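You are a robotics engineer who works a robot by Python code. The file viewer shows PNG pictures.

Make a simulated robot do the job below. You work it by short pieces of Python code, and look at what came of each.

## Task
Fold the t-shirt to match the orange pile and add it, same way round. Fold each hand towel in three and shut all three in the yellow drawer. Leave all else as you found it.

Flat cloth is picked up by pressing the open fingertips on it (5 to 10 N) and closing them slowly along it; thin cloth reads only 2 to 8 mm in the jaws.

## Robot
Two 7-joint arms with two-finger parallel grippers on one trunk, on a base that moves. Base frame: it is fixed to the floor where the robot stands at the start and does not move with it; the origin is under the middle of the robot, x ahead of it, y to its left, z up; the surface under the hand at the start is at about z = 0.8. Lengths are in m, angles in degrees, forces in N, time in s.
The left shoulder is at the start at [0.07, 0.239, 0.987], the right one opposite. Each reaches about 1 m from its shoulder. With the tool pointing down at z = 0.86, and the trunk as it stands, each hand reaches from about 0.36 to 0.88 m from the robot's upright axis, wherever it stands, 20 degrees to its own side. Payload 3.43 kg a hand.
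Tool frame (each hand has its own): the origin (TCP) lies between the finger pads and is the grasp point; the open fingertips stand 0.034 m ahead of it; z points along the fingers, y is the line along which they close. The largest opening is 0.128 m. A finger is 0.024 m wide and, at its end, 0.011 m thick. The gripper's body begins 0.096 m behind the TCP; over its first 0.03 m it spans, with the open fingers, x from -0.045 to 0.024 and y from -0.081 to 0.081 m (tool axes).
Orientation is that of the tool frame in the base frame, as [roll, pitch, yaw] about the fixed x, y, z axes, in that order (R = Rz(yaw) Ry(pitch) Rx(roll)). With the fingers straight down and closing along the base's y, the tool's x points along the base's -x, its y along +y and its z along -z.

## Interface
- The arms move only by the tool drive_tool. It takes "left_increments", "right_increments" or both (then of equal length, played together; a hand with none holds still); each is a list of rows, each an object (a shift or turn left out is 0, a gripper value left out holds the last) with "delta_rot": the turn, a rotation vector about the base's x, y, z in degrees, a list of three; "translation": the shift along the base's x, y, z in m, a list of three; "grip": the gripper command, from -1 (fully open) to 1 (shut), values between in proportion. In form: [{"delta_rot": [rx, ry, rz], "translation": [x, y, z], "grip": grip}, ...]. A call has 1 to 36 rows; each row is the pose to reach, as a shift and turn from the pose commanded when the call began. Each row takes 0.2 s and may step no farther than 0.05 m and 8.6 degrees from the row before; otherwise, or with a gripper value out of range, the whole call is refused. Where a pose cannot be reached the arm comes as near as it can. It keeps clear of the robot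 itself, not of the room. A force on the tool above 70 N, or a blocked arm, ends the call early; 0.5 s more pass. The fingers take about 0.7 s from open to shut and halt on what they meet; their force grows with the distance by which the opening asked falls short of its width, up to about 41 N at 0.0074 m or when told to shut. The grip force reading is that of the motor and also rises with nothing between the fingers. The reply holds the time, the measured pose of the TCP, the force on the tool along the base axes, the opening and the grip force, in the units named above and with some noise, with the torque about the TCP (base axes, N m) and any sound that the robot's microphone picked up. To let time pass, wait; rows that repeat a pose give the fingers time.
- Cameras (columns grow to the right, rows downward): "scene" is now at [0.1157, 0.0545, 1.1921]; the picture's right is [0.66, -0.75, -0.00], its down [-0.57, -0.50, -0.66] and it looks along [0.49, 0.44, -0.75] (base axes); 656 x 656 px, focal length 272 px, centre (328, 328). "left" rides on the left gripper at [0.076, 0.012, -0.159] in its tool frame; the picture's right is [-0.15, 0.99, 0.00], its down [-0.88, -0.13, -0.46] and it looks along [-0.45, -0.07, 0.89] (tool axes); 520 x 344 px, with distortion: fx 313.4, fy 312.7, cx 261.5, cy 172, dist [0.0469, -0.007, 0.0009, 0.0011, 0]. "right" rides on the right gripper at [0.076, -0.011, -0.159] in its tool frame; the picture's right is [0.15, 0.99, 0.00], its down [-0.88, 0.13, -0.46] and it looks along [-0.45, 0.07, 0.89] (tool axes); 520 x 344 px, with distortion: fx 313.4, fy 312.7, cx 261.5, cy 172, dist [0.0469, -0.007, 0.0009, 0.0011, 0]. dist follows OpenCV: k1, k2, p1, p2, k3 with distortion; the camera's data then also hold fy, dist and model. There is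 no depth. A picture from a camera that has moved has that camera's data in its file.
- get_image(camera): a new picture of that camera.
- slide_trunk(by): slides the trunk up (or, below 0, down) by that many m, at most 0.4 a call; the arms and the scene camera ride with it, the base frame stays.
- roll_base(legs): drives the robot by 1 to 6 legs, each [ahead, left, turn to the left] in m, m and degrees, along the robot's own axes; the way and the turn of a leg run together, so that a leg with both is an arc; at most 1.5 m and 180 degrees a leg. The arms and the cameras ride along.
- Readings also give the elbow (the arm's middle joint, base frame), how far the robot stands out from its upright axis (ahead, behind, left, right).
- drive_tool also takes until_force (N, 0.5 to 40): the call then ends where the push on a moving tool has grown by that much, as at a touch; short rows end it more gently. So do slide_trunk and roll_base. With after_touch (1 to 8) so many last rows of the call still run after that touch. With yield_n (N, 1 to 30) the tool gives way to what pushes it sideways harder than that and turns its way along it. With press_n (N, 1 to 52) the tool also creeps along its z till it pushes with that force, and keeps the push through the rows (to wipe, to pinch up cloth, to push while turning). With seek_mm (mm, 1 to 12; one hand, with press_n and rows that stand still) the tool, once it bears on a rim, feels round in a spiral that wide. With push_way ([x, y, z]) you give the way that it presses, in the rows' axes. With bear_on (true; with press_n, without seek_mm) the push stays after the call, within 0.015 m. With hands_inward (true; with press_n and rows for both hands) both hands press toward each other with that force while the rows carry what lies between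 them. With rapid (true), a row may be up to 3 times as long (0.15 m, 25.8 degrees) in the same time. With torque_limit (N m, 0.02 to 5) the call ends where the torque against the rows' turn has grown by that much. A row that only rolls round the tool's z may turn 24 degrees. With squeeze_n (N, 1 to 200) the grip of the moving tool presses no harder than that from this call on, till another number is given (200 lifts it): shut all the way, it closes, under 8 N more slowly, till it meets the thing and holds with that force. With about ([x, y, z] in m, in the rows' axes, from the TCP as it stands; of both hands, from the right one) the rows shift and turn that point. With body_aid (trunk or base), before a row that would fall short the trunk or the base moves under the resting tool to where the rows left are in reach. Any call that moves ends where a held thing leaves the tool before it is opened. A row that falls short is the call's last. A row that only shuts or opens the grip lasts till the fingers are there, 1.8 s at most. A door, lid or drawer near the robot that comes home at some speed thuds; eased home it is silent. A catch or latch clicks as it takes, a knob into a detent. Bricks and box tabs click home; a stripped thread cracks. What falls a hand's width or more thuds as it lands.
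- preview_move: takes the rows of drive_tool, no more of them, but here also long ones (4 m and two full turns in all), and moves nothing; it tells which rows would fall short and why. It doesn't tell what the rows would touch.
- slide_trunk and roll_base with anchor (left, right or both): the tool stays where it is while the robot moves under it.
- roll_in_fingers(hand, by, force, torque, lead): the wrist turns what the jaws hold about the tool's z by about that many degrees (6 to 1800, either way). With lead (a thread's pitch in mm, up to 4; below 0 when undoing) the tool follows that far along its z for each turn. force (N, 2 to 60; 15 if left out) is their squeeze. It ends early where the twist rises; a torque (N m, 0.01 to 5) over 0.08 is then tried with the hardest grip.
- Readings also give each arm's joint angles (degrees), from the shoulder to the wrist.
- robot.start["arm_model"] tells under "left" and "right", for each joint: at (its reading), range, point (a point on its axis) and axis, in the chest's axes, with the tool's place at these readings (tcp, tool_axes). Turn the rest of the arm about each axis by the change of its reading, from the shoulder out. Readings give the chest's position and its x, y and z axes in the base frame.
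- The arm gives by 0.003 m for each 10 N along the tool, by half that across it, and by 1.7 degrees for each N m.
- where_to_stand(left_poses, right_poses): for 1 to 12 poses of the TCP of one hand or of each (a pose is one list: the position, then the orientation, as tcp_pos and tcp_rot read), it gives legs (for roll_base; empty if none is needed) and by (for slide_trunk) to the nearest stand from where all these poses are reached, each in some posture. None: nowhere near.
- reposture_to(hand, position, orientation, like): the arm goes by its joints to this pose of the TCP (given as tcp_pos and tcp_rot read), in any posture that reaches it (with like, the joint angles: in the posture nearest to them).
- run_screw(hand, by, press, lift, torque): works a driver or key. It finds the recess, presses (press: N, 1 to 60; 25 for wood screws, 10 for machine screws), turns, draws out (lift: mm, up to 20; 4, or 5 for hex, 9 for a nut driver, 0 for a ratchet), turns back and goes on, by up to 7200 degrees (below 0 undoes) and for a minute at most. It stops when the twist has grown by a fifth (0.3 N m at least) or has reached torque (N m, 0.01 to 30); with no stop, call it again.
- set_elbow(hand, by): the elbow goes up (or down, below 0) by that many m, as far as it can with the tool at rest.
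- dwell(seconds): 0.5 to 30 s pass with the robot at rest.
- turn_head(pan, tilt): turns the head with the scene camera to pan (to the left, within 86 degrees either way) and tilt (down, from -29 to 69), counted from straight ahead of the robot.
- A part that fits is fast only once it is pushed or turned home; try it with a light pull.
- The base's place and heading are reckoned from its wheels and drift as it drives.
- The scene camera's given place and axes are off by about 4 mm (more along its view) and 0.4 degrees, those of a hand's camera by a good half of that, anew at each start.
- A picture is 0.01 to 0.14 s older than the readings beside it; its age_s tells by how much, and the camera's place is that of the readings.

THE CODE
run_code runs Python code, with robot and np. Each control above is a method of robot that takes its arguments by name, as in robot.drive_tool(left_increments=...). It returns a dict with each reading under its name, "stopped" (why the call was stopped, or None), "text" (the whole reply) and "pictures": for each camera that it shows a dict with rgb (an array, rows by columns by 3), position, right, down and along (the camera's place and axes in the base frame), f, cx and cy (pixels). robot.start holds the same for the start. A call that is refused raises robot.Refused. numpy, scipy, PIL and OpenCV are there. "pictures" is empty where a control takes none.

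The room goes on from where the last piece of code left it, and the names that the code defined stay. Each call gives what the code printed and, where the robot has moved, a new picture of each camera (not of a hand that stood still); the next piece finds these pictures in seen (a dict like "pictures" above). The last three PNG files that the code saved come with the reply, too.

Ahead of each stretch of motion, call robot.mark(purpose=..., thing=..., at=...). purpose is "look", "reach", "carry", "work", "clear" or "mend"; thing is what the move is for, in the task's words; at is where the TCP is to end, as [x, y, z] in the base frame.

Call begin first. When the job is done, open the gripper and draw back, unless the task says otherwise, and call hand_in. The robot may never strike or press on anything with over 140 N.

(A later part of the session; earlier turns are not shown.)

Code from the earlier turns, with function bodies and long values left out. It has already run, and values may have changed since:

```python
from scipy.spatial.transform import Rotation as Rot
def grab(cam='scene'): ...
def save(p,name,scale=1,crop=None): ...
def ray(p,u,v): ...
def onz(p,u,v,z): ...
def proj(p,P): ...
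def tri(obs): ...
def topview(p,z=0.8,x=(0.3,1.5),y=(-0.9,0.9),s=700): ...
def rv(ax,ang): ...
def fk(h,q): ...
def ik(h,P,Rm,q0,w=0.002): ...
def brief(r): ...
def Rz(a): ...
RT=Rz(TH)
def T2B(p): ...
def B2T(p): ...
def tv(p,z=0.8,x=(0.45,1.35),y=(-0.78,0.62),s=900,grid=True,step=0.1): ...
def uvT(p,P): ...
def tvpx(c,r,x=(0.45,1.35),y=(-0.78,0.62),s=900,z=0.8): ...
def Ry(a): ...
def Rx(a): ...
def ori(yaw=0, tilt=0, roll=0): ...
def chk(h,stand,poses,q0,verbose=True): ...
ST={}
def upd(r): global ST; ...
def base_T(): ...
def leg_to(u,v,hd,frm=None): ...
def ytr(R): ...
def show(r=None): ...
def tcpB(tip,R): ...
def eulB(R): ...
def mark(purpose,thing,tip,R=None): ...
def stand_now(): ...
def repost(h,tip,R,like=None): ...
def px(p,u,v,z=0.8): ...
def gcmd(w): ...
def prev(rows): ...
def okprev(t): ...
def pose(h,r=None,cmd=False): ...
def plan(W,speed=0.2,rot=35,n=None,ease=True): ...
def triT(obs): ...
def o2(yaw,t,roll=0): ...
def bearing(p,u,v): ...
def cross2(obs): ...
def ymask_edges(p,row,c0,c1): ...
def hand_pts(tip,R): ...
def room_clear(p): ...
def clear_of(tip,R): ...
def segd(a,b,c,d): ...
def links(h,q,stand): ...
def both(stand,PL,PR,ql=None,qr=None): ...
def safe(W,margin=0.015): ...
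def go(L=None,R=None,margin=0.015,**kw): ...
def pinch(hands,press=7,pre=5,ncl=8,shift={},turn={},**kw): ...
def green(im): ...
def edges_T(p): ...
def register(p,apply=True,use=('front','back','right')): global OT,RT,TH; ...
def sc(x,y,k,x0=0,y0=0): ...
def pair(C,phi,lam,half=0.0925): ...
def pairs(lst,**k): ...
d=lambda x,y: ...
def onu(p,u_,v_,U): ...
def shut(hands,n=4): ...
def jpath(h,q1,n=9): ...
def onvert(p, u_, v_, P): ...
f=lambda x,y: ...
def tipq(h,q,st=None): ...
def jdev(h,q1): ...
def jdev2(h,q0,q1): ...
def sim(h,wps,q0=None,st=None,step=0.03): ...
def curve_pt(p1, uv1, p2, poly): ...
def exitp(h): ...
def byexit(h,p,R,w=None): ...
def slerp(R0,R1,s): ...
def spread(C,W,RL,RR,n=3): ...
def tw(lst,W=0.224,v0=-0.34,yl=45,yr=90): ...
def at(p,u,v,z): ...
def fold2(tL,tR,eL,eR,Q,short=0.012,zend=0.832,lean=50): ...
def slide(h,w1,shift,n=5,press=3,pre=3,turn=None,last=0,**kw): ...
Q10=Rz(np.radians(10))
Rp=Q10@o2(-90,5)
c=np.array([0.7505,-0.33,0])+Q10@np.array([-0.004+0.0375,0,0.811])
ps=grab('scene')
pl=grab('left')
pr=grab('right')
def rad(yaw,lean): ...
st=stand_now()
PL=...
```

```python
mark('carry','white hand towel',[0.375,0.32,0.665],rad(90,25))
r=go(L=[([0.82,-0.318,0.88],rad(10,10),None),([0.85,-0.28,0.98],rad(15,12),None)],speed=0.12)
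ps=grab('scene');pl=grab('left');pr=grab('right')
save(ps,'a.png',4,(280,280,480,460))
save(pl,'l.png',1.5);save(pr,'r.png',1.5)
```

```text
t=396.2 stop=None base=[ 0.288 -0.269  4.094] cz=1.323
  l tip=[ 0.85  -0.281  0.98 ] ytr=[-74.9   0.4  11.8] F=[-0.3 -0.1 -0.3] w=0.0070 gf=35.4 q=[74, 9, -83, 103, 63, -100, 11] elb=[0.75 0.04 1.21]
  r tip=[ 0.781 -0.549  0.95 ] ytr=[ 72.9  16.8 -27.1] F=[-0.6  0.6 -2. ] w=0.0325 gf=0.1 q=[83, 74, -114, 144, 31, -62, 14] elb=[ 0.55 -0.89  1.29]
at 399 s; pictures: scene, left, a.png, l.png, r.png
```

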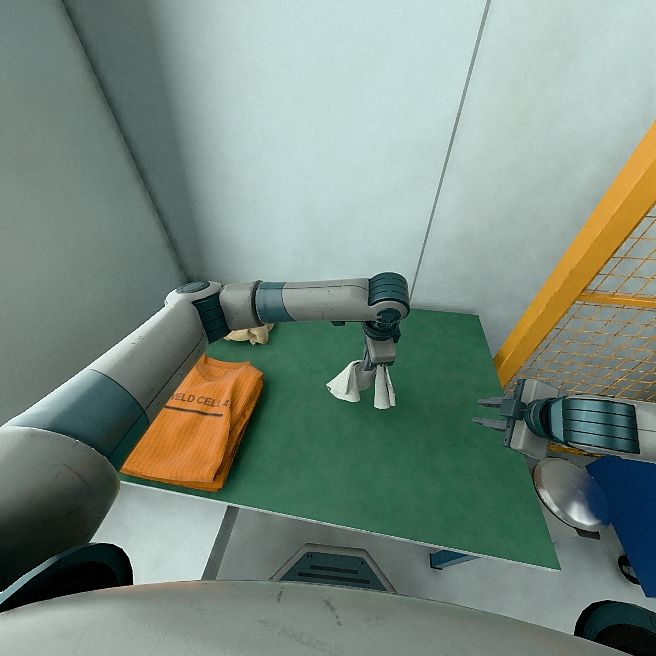

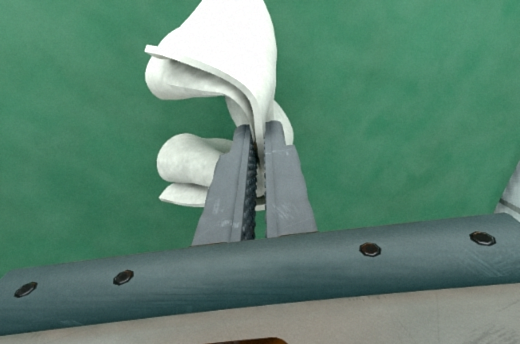

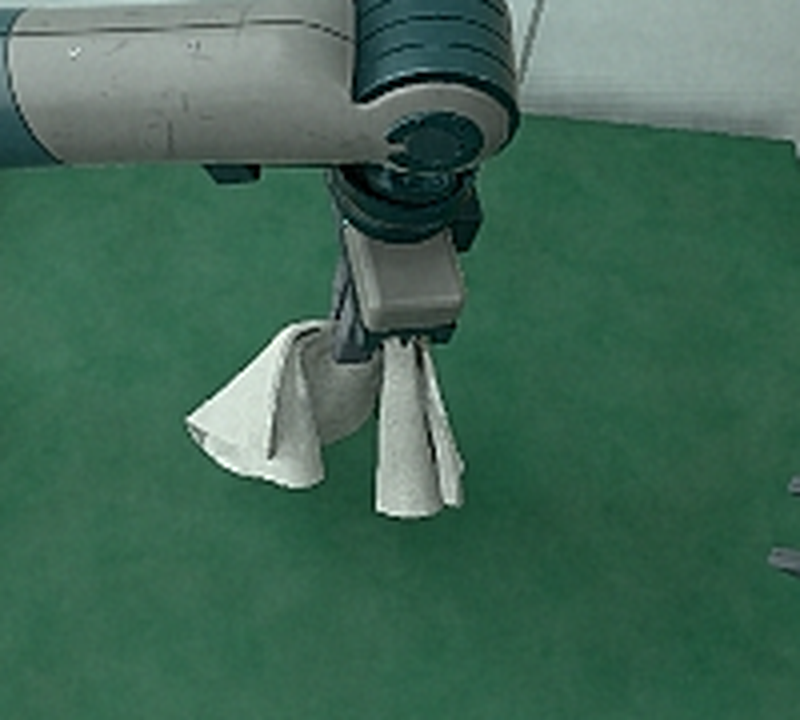

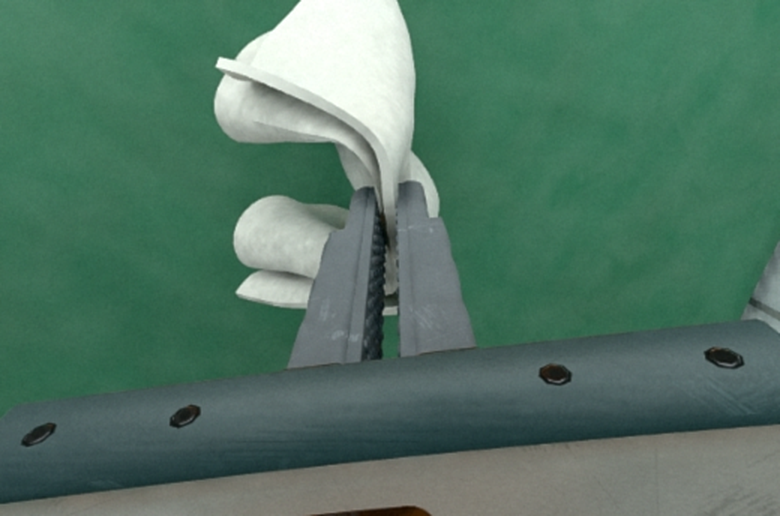

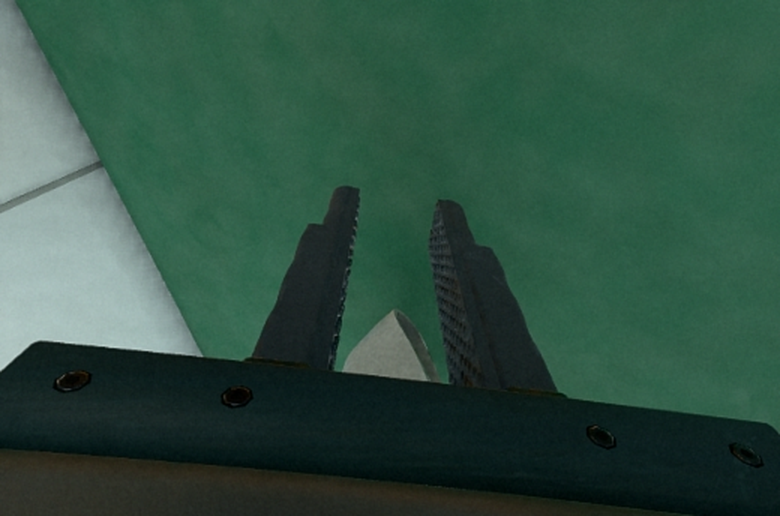

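```python
ps=grab('scene');pl=grab('left');pr=grab('right');show()
S=lambda x,y: sc(x,y,4,280,280)
print('L flap',triT([(ps,*S(268,457)),(pl,*sc(217,63,1.5))]))
print('L fold1',triT([(ps,*S(305,490)),(pl,*sc(216,105,1.5))]))
print('R fold1',triT([(ps,*S(410,517)),(pl,*sc(235,235,1.5))]))
print('R flap',triT([(ps,*S(452,507)),(pl,*sc(237,292,1.5))]))
for z in (0.82,0.84,0.86,0.88): 
    P=px(pr,*sc(395,310,1.5),z);print(z,np.round(P,3),(uvT(ps,P)-280+.5)*4,np.round(px(ps,*S(186,421),z),3))
save(ps,'a.png',9,(315,345,415,420));save(pr,'r.png',4,(190,160,350,280));save(pl,'l.png',3,(110,0,370,260))
```

```text
t=396.2 stop=None base=[ 0.288 -0.269  4.094] cz=1.323
  l tip=[ 0.85  -0.281  0.98 ] ytr=[-74.9   0.4  11.8] F=[-0.3 -0.1 -0.3] w=0.0070 gf=35.4 q=[74, 9, -83, 103, 63, -100, 11] elb=[0.75 0.04 1.21]
  r tip=[ 0.781 -0.549  0.95 ] ytr=[ 72.9  16.8 -27.1] F=[-0.6  0.6 -2. ] w=0.0325 gf=0.1 q=[83, 74, -114, 144, 31, -62, 14] elb=[ 0.55 -0.89  1.29]
L flap (array([ 0.7773, -0.2344,  0.953 ]), [array([-2.5, -0. ]), array([ 1.8, 10.6])])
L fold1 (array([ 0.7733, -0.2568,  0.9261]), [array([-3.3,  0.2]), array([ 2.6, 12.1])])
R fold1 (array([ 0.7778, -0.3281,  0.9035]), [array([-1.6,  0.6]), array([2. , 4.7])])
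R flap (array([ 0.7792, -0.3533,  0.9222]), [array([-0.7,  0.4]), array([1.1, 2.2])])
0.82 [ 0.879 -0.35   0.82 ] [422.306  456.1058] [ 0.88  -0.172  0.82 ]
0.84 [ 0.864 -0.372  0.84 ] [456.522  462.6099] [ 0.867 -0.174  0.84 ]
0.86 [ 0.85  -0.394  0.86 ] [493.1363 469.5698] [ 0.855 -0.176  0.86 ]
0.88 [ 0.836 -0.415  0.88 ] [532.4102 477.0352] [ 0.842 -0.179  0.88 ]
at 400 s; pictures: a.png, r.png, l.png
```

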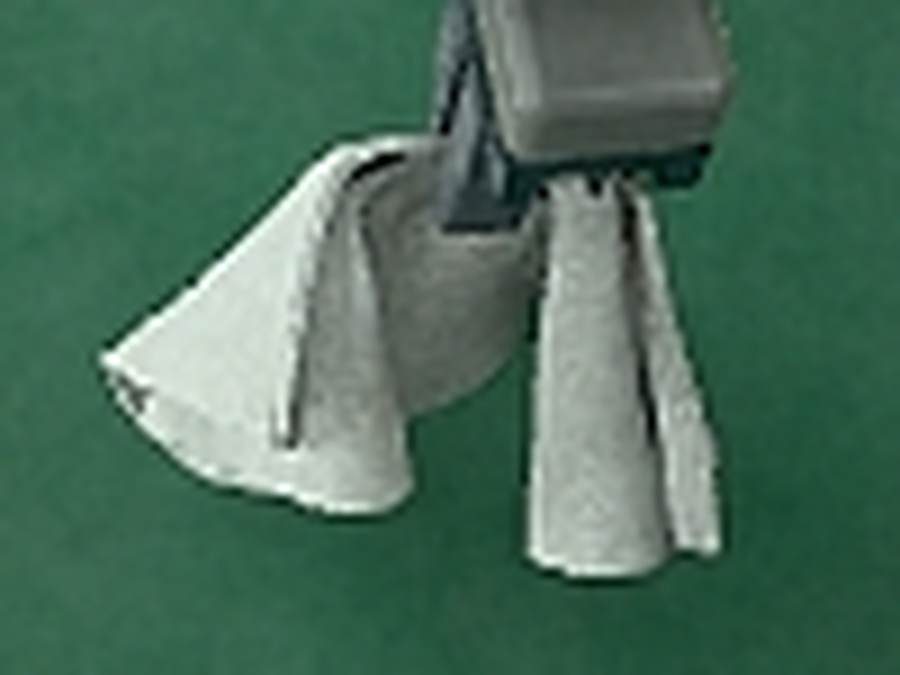

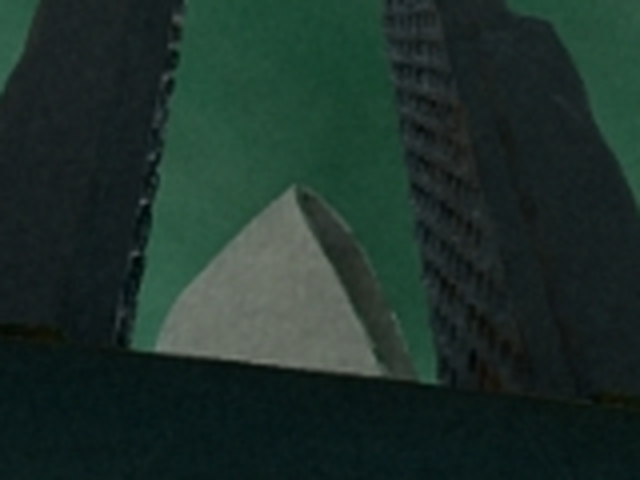

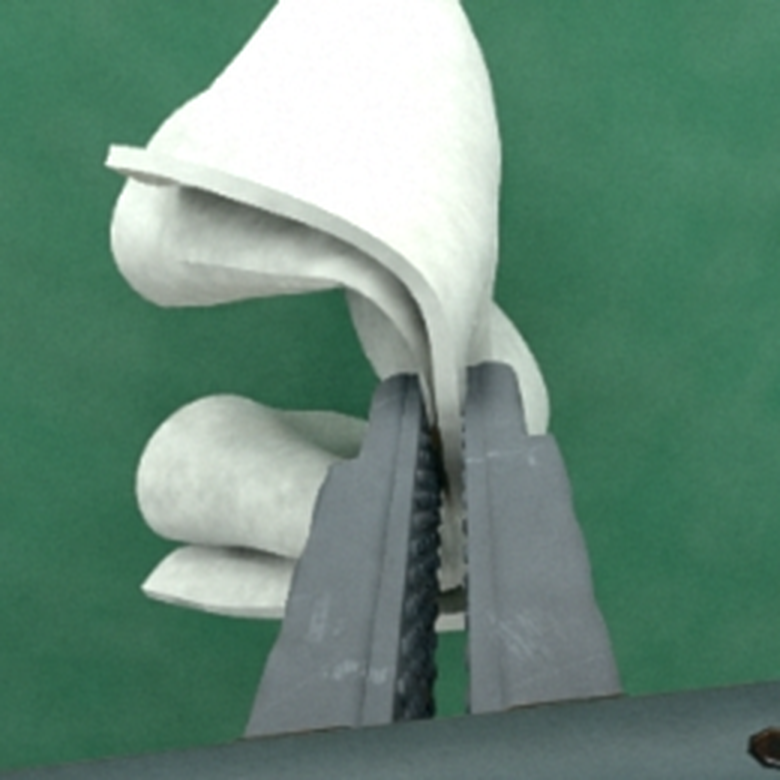

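```python
PL=[([0.83,0.0,1.055],rad(40,15),None),([0.68,0.28,1.055],rad(65,15),None),([0.47,0.36,1.0],rad(85,10),None),([0.385,0.29,0.88],rad(90,8),None),([0.378,0.25,0.81],rad(90,5),None)]
PL2=[([0.378,0.255,0.775],rad(90,0),None),([0.378,0.30,0.73],rad(90,-4),None),([0.378,0.35,0.69],rad(90,-7),None),([0.378,0.39,0.67],rad(90,-10),None)]
q=sim('left',PL+PL2)
rows=plan({'left':PL},0.2,35,None,True);print(len(rows['left_increments']),prev(rows))
for t,R_,_ in PL+PL2: print(np.round(t,2),clear_of(np.array(t),R_))
```

```text
l [0.83 0.   1.06] [  77   42  -74  121   71 -106   19] err 0.000 elb [0.65 0.26 1.25] max v 0.26
   l [0.68 0.28 1.06] [ 70  86 -71 129  74 -94  13] err 0.000 elb [0.37 0.4  1.31] max v 0.40
   l [0.47 0.36 1.  ] [ 65 117 -88 134  74 -70  13] err 0.000 elb [0.16 0.36 1.39] max v 0.40
   l [0.38 0.29 0.88] [  67  116 -120  140   45  -56   36] err 0.000 elb [0.15 0.36 1.37] max v 0.36
   l [0.38 0.25 0.81] [  72  105 -138  136   30  -51   51] err 0.000 elb [0.21 0.38 1.33] max v 0.38
   l [0.38 0.26 0.78] [  71  102 -141  129   34  -40   49] err 0.000 elb [0.24 0.39 1.32] max v 0.39
   l [0.38 0.3  0.73] [  68   96 -141  114   46  -25   39] err 0.000 elb [0.27 0.4  1.31] max v 0.40
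   l [0.38 0.35 0.69] [  63   89 -143   99   79  -11    9] err 0.000 elb [0.32 0.4  1.29] max v 0.40
   l [0.38 0.39 0.67] [  44   86 -126   86  142  -13  -53] err 0.000 elb [0.33 0.4  1.27] max v 0.40
32 every row is in reach
[0.83 0.   1.06] (np.float64(0.35364125412483577), 'table')
[0.68 0.28 1.06] (np.float64(0.20075146255968626), 'left wall')
[0.47 0.36 1.  ] (np.float64(0.10232353995204549), 'left wall')
[0.38 0.29 0.88] (np.float64(0.16561511961557193), 'left wall')
[0.38 0.25 0.81] (np.float64(0.1829982068715606), 'table')
[0.38 0.26 0.78] (np.float64(0.16213720875920687), 'table')
[0.38 0.3  0.73] (np.float64(0.12203051816169289), 'left wall')
[0.38 0.35 0.69] (np.float64(0.0639954668165155), 'left wall')
[0.38 0.39 0.67] (np.float64(0.016149552100347665), 'left wall')
at 400 s; pictures: scene
```

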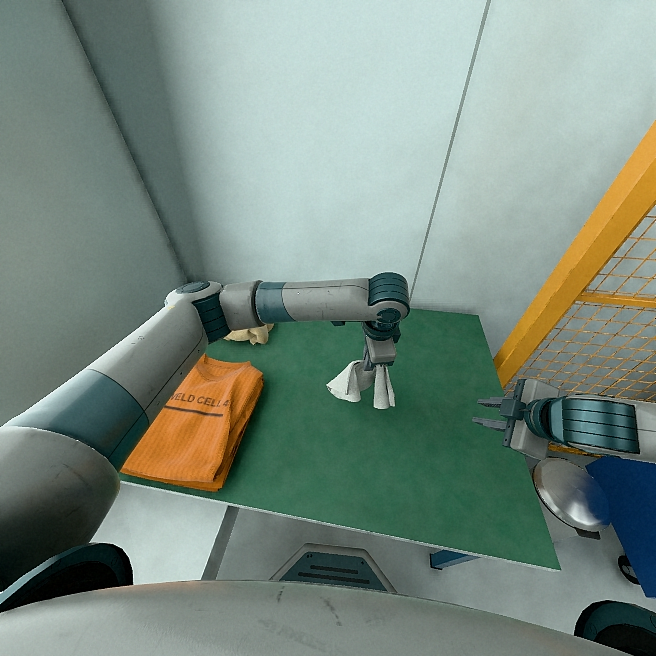

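```python
mark('carry','white hand towel',[0.378,0.37,0.667],rad(90,0))
PL=[([0.83,0.0,1.055],rad(40,15),None),([0.68,0.28,1.055],rad(65,15),None),([0.47,0.35,1.0],rad(85,10),None),([0.39,0.28,0.89],rad(90,8),None),([0.378,0.245,0.82],rad(90,5),None)]
r=go(L=PL,speed=0.2)
r=upd(robot.turn_head(pan=75,tilt=60))
ps=grab('scene');pl=grab('left')
save(ps,'a.png',1.5);save(pl,'l.png',1.5)
```

```text
t=407.7 stop=None base=[ 0.288 -0.27   4.094] cz=1.323
  l tip=[0.378 0.246 0.82 ] ytr=[-0.1  0.   5.3] F=[-0.4  0.3  0. ] w=0.0070 gf=35.6 q=[73, 107, -138, 139, 31, -53, 50] elb=[0.2  0.38 1.33]
  r tip=[ 0.78  -0.548  0.95 ] ytr=[ 72.9  16.7 -27.1] F=[-0.6  0.4 -1.9] w=0.0325 gf=0.1 q=[83, 74, -114, 143, 31, -62, 14] elb=[ 0.55 -0.89  1.29]
at 410 s; pictures: scene, left, a.png, l.png
```

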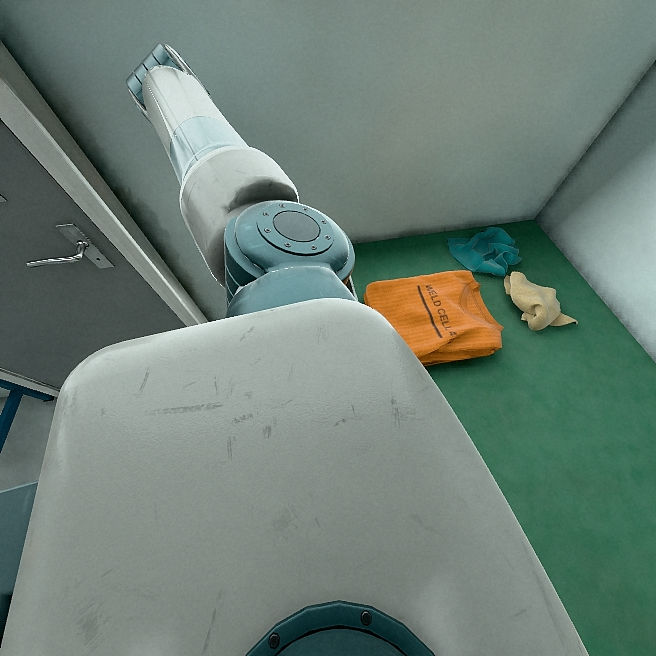

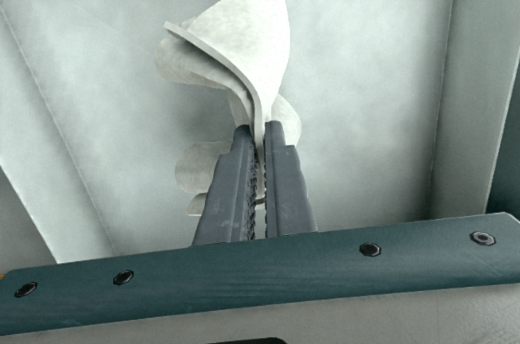

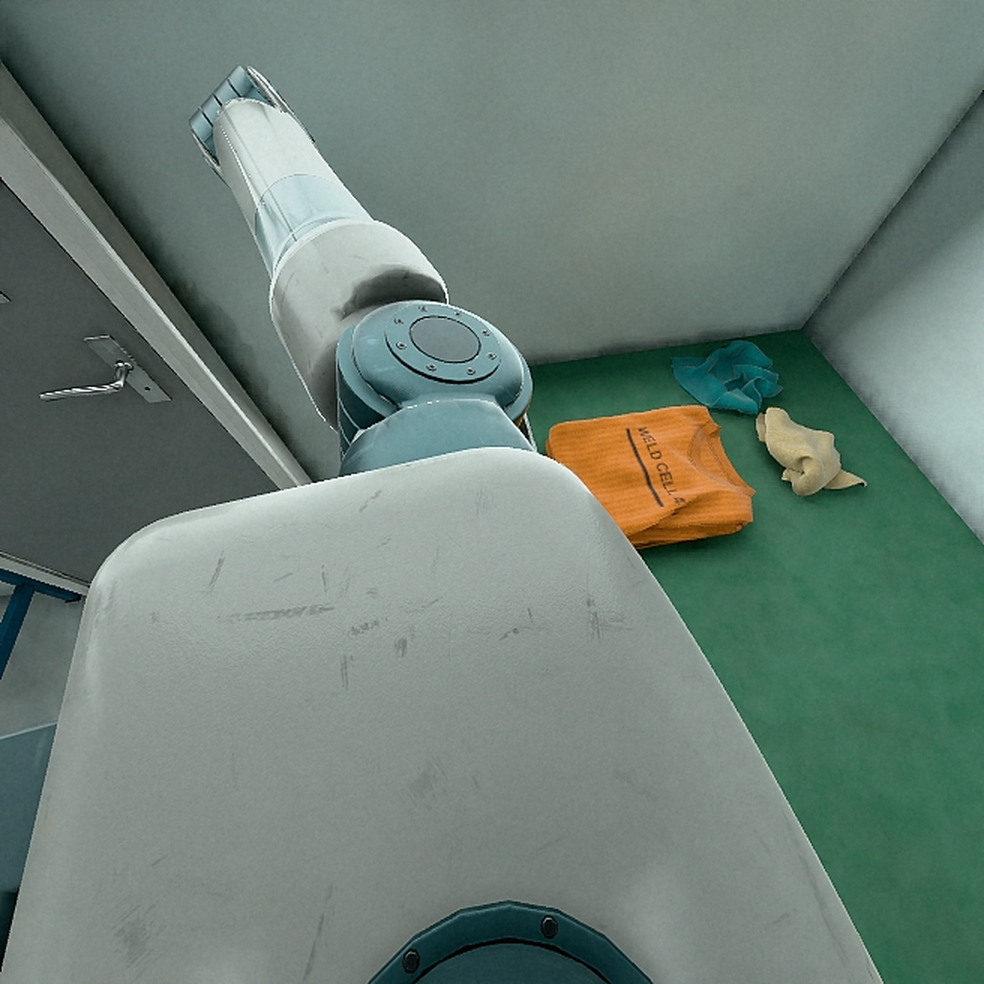

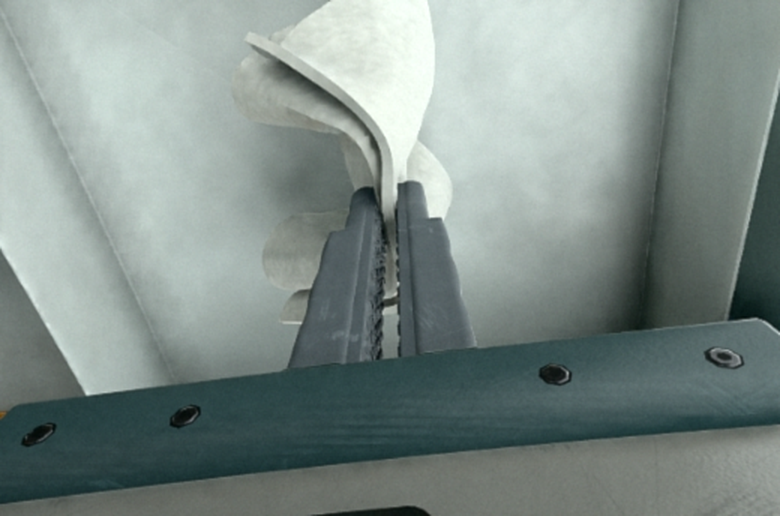

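```python
PL2=[([0.378,0.255,0.778],rad(90,0),None),([0.378,0.30,0.735],rad(90,-3),None),([0.378,0.345,0.698],rad(90,-4),None),([0.378,0.378,0.675],rad(90,-4),None)]
sim('left',PL2)
r=go(L=PL2,speed=0.09)
pl=grab('left')
save(pl,'l.png',2);save(tv(pl,0.655,(0.18,0.62),(0.0,0.5),1600,step=0.05),'a.png')
```

```text
l [0.38 0.26 0.78] [  73  102 -141  129   35  -41   47] err 0.000 elb [0.23 0.39 1.32] max v 0.39
   l [0.38 0.3  0.74] [  70   97 -142  116   44  -27   40] err 0.000 elb [0.26 0.4  1.31] max v 0.40
   l [0.38 0.34 0.7 ] [  66   91 -145  103   55  -15   32] err 0.000 elb [0.3 0.4 1.3] max v 0.40
   l [0.38 0.38 0.68] [  62   86 -145   95   73   -8   16] err 0.000 elb [0.33 0.4  1.28] max v 0.40
t=414.1 stop=None base=[ 0.288 -0.27   4.094] cz=1.325
  l tip=[0.377 0.378 0.675] ytr=[ 0.2 -0.3 -3.9] F=[-0.2 -0.8  0.2] w=0.0070 gf=35.3 q=[46, 87, -127, 95, 72, -10, 16] elb=[0.32 0.4  1.28]
  r tip=[ 0.78  -0.548  0.95 ] ytr=[ 72.9  16.7 -27.1] F=[-0.4  0.5 -1.7] w=0.0325 gf=0.1 q=[83, 74, -115, 143, 30, -61, 14] elb=[ 0.55 -0.89  1.29]
at 414 s; pictures: scene, left, l.png, a.png
```

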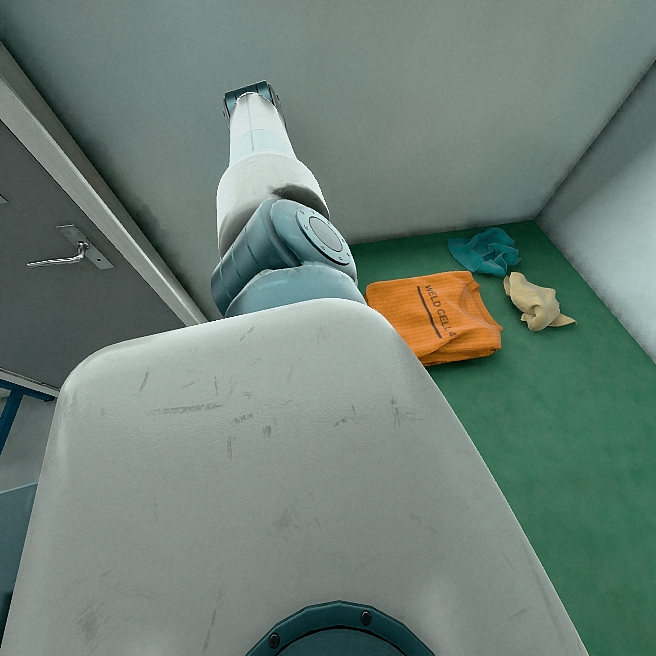

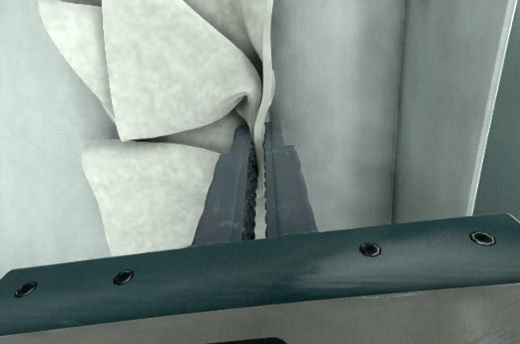

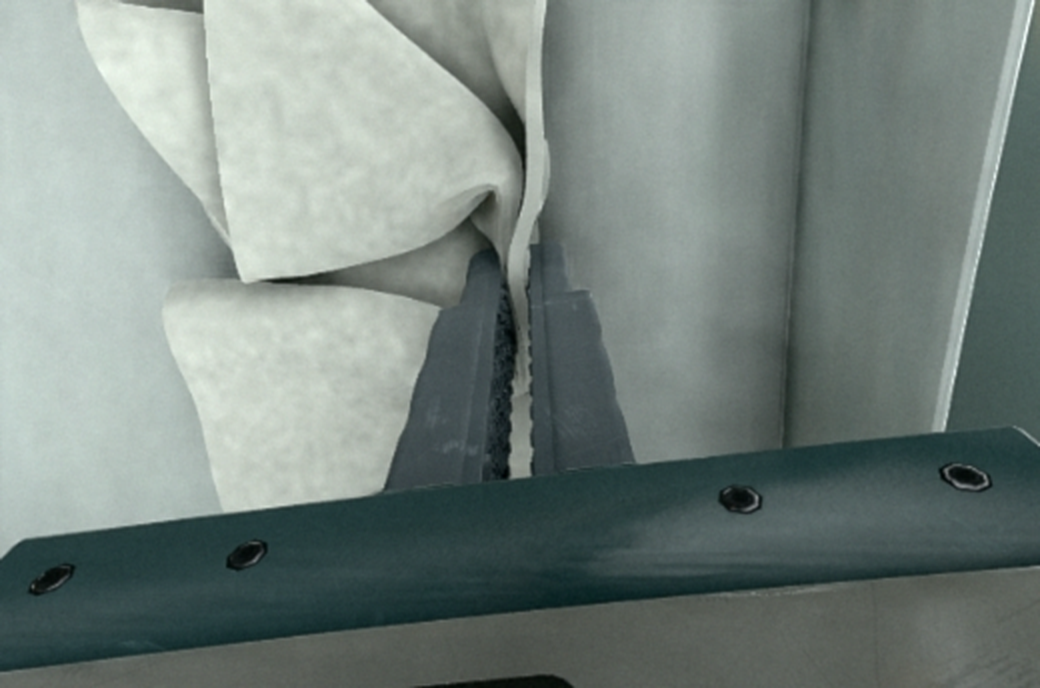

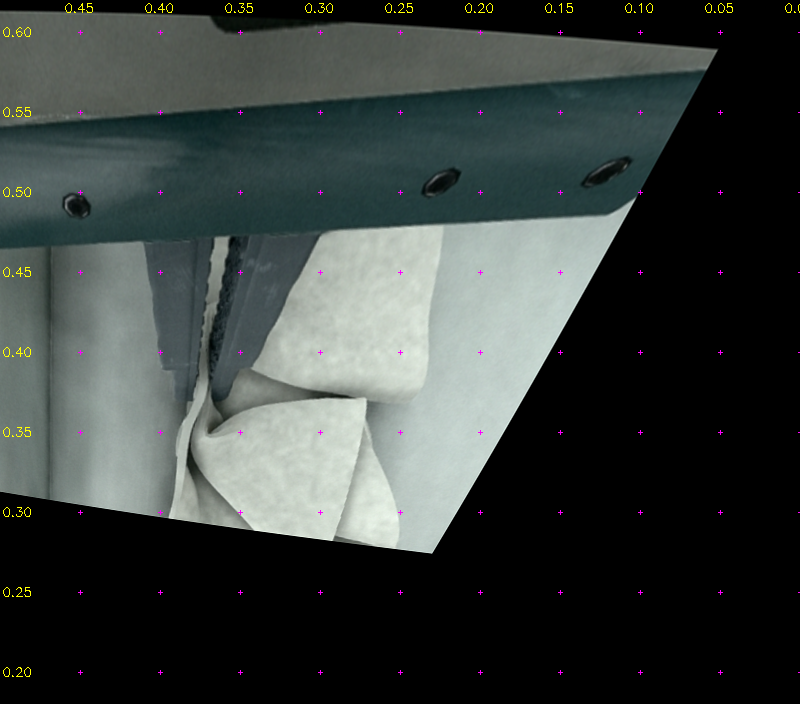

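```python
PL=[([0.378,0.385,0.667],rad(90,-2),0.0),([0.378,0.387,0.667],rad(90,-2),0.03),([0.378,0.402,0.68],rad(90,0),0.03),([0.378,0.39,0.735],ori(15),0.03),([0.375,0.28,0.775],ori(90,5),0.0)]
sim('left',PL)
mark('clear','white hand towel',*PL[-1][:2])
r=go(L=PL,speed=[0.05,0.05,0.06,0.1,0.12],rot=40)
pl=grab('left')
save(pl,'l.png',2);save(tv(pl,0.66,(0.18,0.62),(0.0,0.5),1800,step=0.05),'a.png')
```

```text
l [0.38 0.38 0.67] [  43   86 -125   94   61   -9   28] err 0.000 elb [0.33 0.4  1.27] max v 0.40
   l [0.38 0.39 0.67] [  43   86 -125   93   62   -9   27] err 0.000 elb [0.33 0.4  1.27] max v 0.40
   l [0.38 0.4  0.68] [  44   88 -124   94   59  -11   28] err 0.000 elb [0.32 0.4  1.28] max v 0.40
   l [0.38 0.39 0.74] [  47   97 -121  104   62  -19   37] err 0.000 elb [0.28 0.4  1.33] max v 0.40
   l [0.38 0.28 0.78] [  76  102 -145  128   30  -44  141] err 0.000 elb [0.23 0.39 1.32] max v 0.40
t=424.4 stop=None base=[ 0.288 -0.27   4.094] cz=1.322
  l tip=[0.375 0.28  0.775] ytr=[89.9  5.2  0.1] F=[ 0.  -0.3  0.3] w=0.0000 gf=30.7 q=[56, 99, -130, 129, 24, -42, 149] elb=[0.26 0.4  1.33]
  r tip=[ 0.781 -0.548  0.95 ] ytr=[ 72.9  16.7 -27.1] F=[-0.5  0.5 -1.4] w=0.0325 gf=0.0 q=[83, 74, -115, 143, 31, -62, 14] elb=[ 0.55 -0.89  1.29]
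at 424 s; pictures: scene, left, l.png, a.png
```

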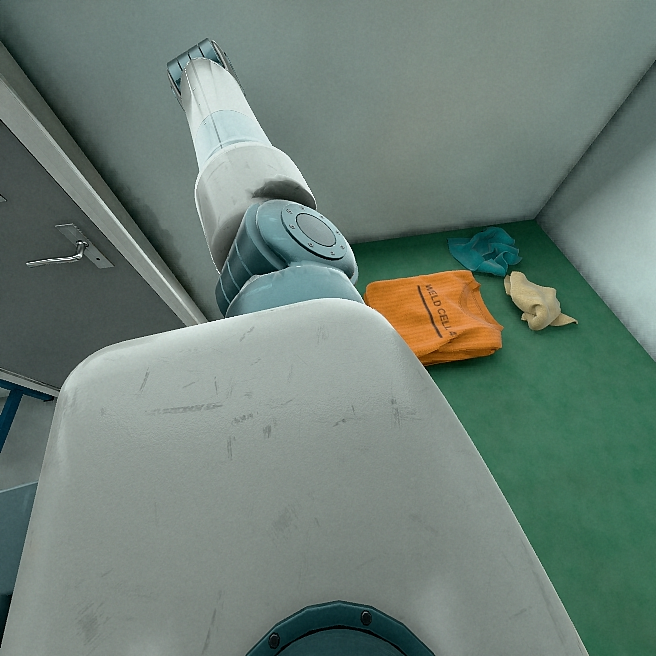

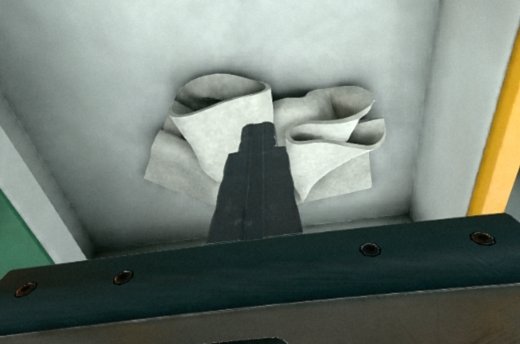

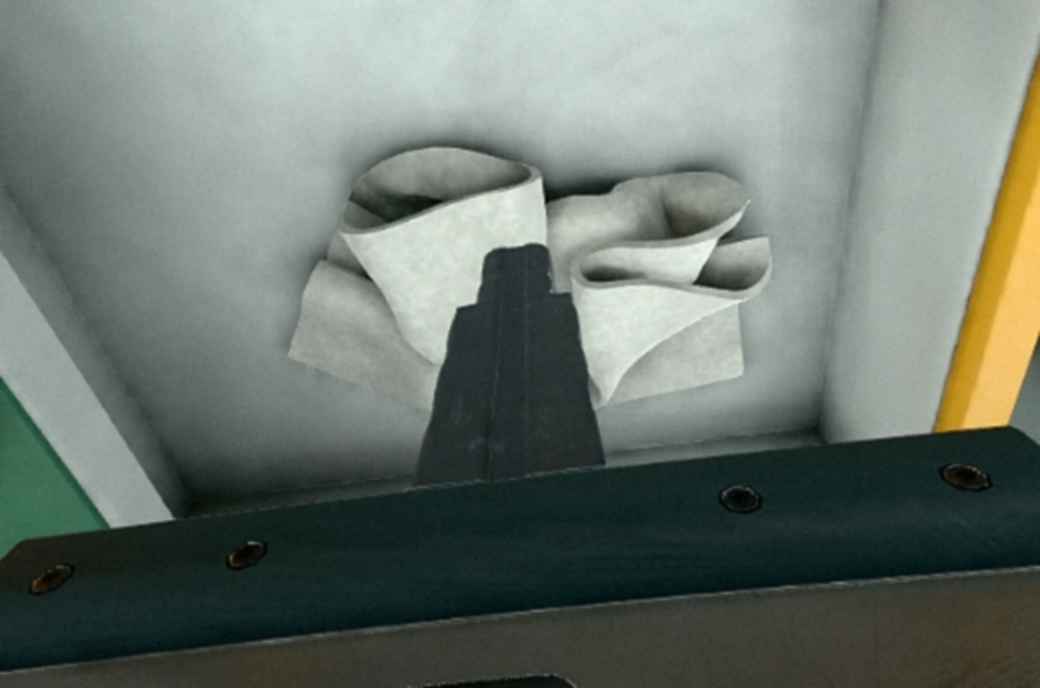

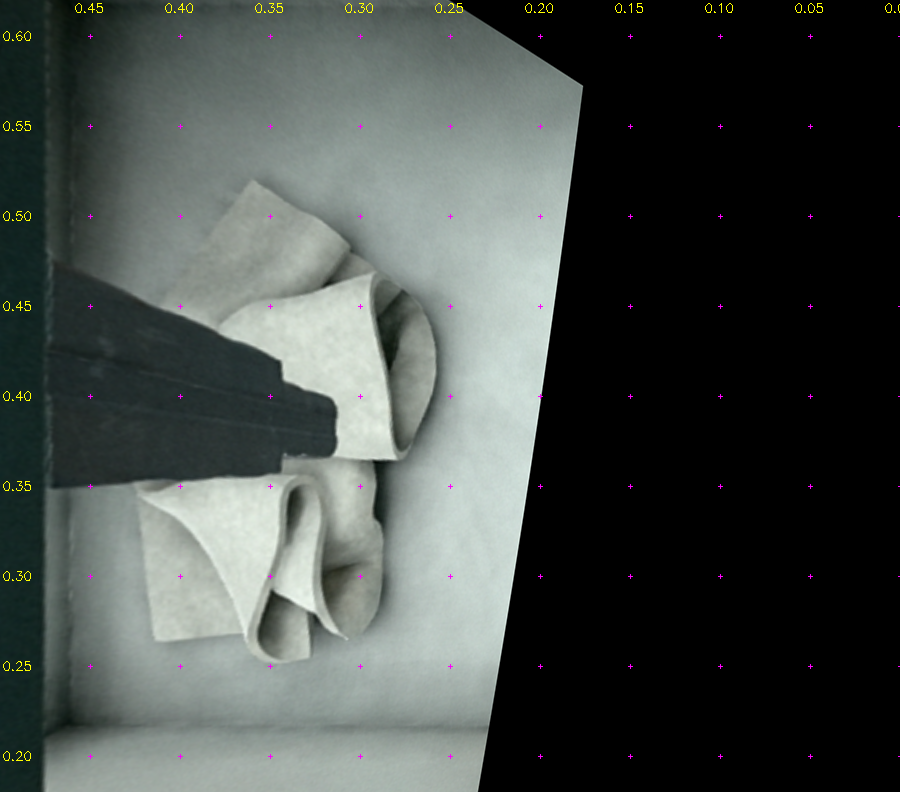

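```python
PL=[([0.353,0.262,0.72],ori(90,5),0.0),([0.353,0.283,0.682],ori(90,5),0.0),([0.368,0.305,0.678],ori(90,5),0.06),([0.378,0.335,0.676],ori(90,5),0.127)]
sim('left',PL)
mark('mend','white hand towel',*PL[-1][:2])
r=go(L=PL,speed=[0.1,0.07,0.04,0.04],hold=1)
pl=grab('left')
save(pl,'l.png',2);save(tv(pl,0.66,(0.18,0.62),(0.15,0.5),1800,step=0.05),'a.png')
```

```text
l [0.35 0.26 0.72] [  45   89 -129  124    8  -40  170] err 0.000 elb [0.32 0.4  1.28] max v 0.40
   l [0.35 0.28 0.68] [  18   85 -104  115    8  -35  170] err 0.000 elb [0.32 0.4  1.26] max v 0.40
   l [0.37 0.3  0.68] [  20   86 -103  112   13  -32  165] err 0.000 elb [0.32 0.4  1.26] max v 0.40
   l [0.38 0.34 0.68] [  22   86 -103  108   20  -27  158] err 0.000 elb [0.32 0.4  1.27] max v 0.40
t=427.9 stop=None base=[ 0.288 -0.27   4.094] cz=1.323
  l tip=[0.378 0.334 0.676] ytr=[89.9  4.9 -0. ] F=[-0.4 -1.2  0.7] w=0.1270 gf=0.0 q=[32, 86, -113, 108, 18, -27, 161] elb=[0.32 0.4  1.27]
  r tip=[ 0.78  -0.548  0.95 ] ytr=[ 72.9  16.7 -27.1] F=[-0.2  0.9 -1.8] w=0.0325 gf=0.1 q=[83, 74, -115, 143, 31, -62, 14] elb=[ 0.55 -0.89  1.29]
at 428 s; pictures: scene, left, l.png, a.png
```

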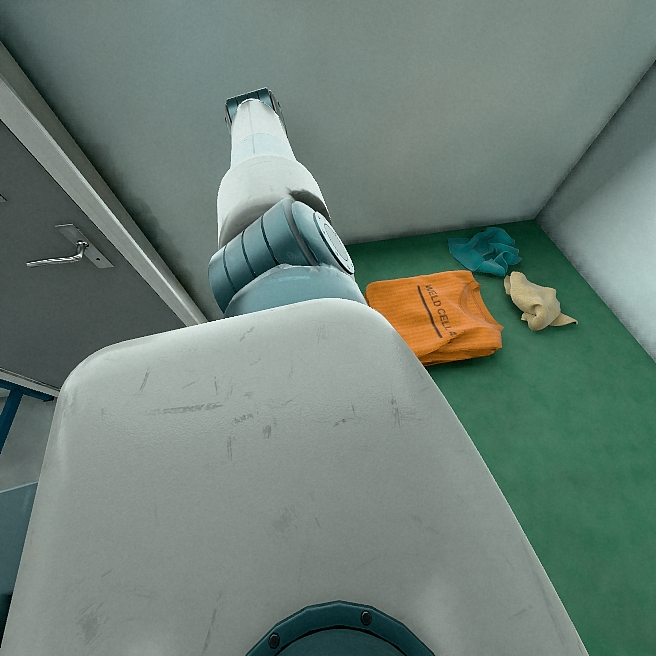

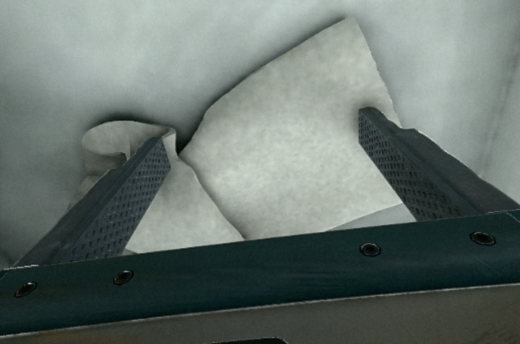

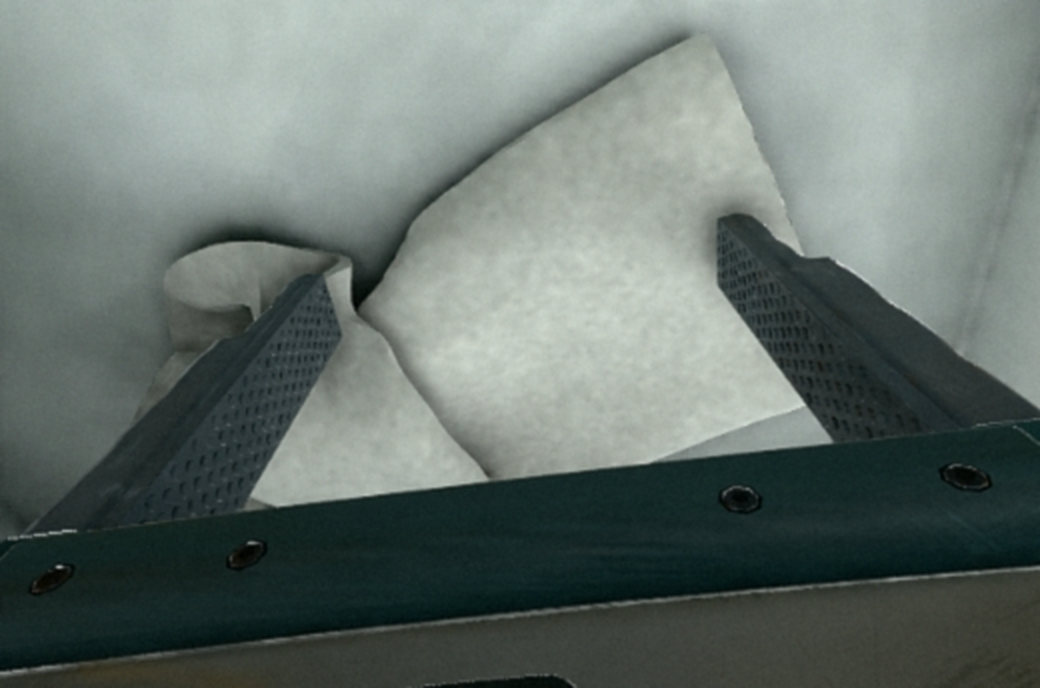

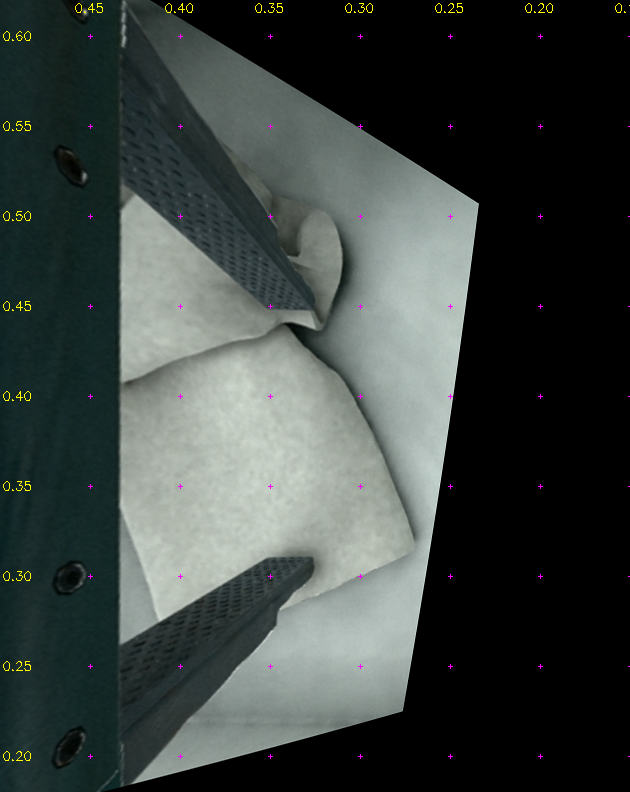

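```python
PL=[([0.378,0.325,0.72],ori(90,5),None),([0.39,0.31,0.77],ori(90,5),None)]
mark('look','white hand towel',*PL[-1][:2])
pl0=pl
r=go(L=PL,speed=0.12)
pl=grab('left')
save(pl,'l.png',2);save(tv(pl,0.66,(0.18,0.62),(0.15,0.5),1800,step=0.05),'a.png')
```

```text
t=429.4 stop=None base=[ 0.288 -0.27   4.094] cz=1.323
  l tip=[0.39  0.31  0.769] ytr=[89.9  5.   0. ] F=[-0.4 -0.2  0. ] w=0.1270 gf=0.1 q=[34, 98, -107, 124, 28, -36, 148] elb=[0.28 0.4  1.34]
  r tip=[ 0.78  -0.548  0.95 ] ytr=[ 72.9  16.7 -27.1] F=[-0.5  0.6 -1.4] w=0.0325 gf=0.2 q=[83, 74, -115, 143, 31, -62, 14] elb=[ 0.55 -0.89  1.29]
at 429 s; pictures: scene, left, l.png, a.png
```

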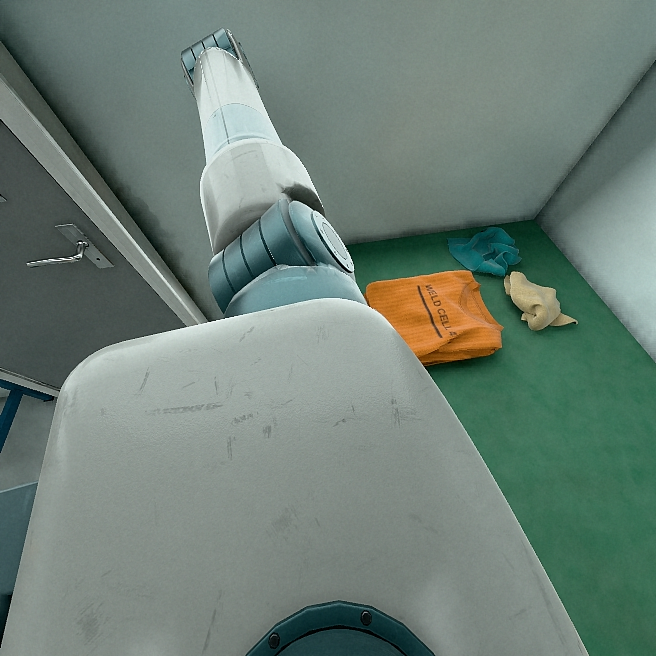

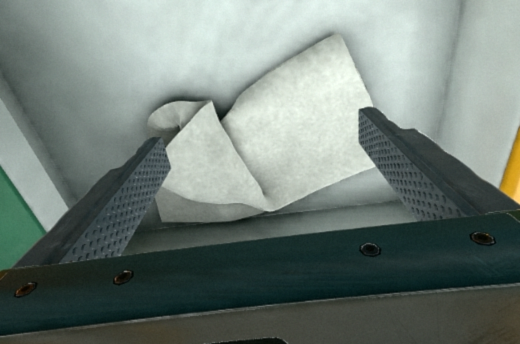

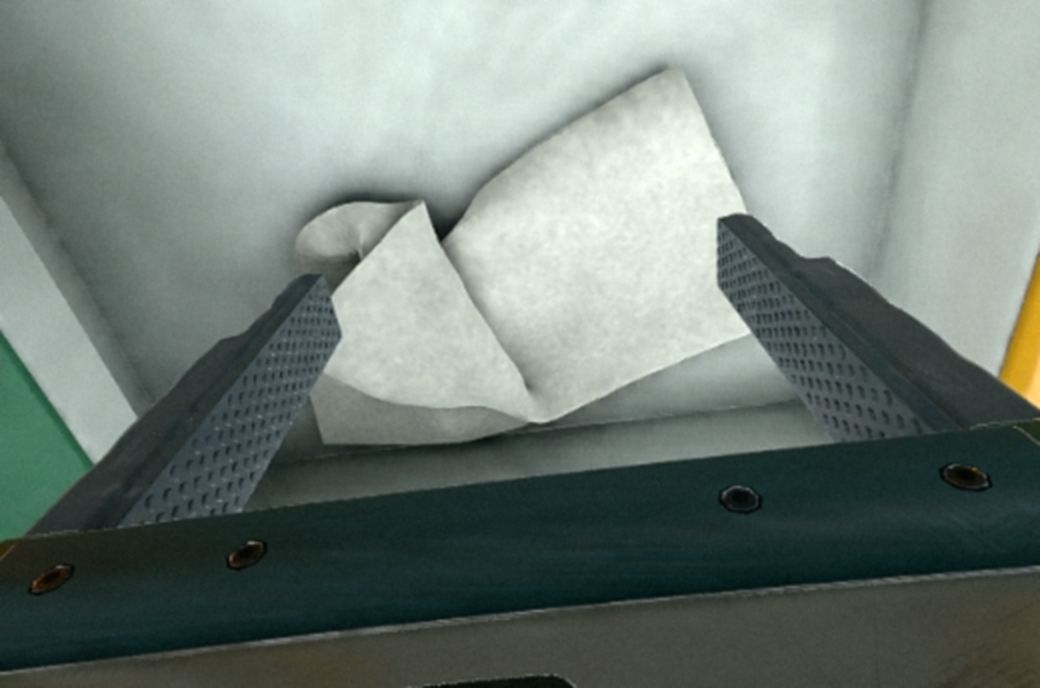

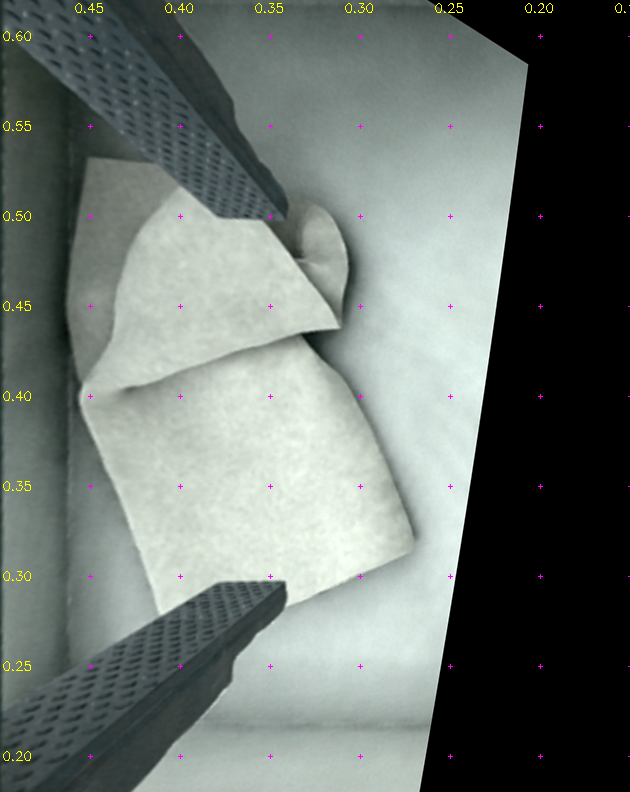

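```python
for nm,a,b in [('tip',(350,258),(422,202)),('loop',(165,275),(295,240)),('inner',(252,310),(360,250)),('near corner',(703,35),(676,68)),('notch',(357,312),(443,243)),('bottom loop',(240,241),(355,201))]:
    print(nm,triT([(pl0,*sc(*a,2)),(pl,*sc(*b,2))]))
save(pl0,'a.png',7,(60,100,200,210));save(pl,'b.png',7,(130,80,280,230))
```

```text
tip (array([0.434 , 0.3117, 0.6732]), [array([-5.1, -6.2]), array([3.4, 4.4])])
loop (array([0.5126, 0.3259, 0.6433]), [array([0.6, 1.4]), array([-0.4, -1. ])])
inner (array([0.4707, 0.3281, 0.6728]), [array([-1.7, -2.5]), array([1.1, 1.8])])
near corner (array([0.3177, 0.2691, 0.6657]), [array([-0.1, -0.1]), array([0.1, 0.1])])
notch (array([0.4236, 0.3165, 0.7081]), [array([-2.5, -2.9]), array([1.6, 1.9])])
bottom loop (array([0.4686, 0.3064, 0.6653]), [array([-1.2, -2.6]), array([0.8, 1.8])])
at 429 s; pictures: a.png, b.png
```

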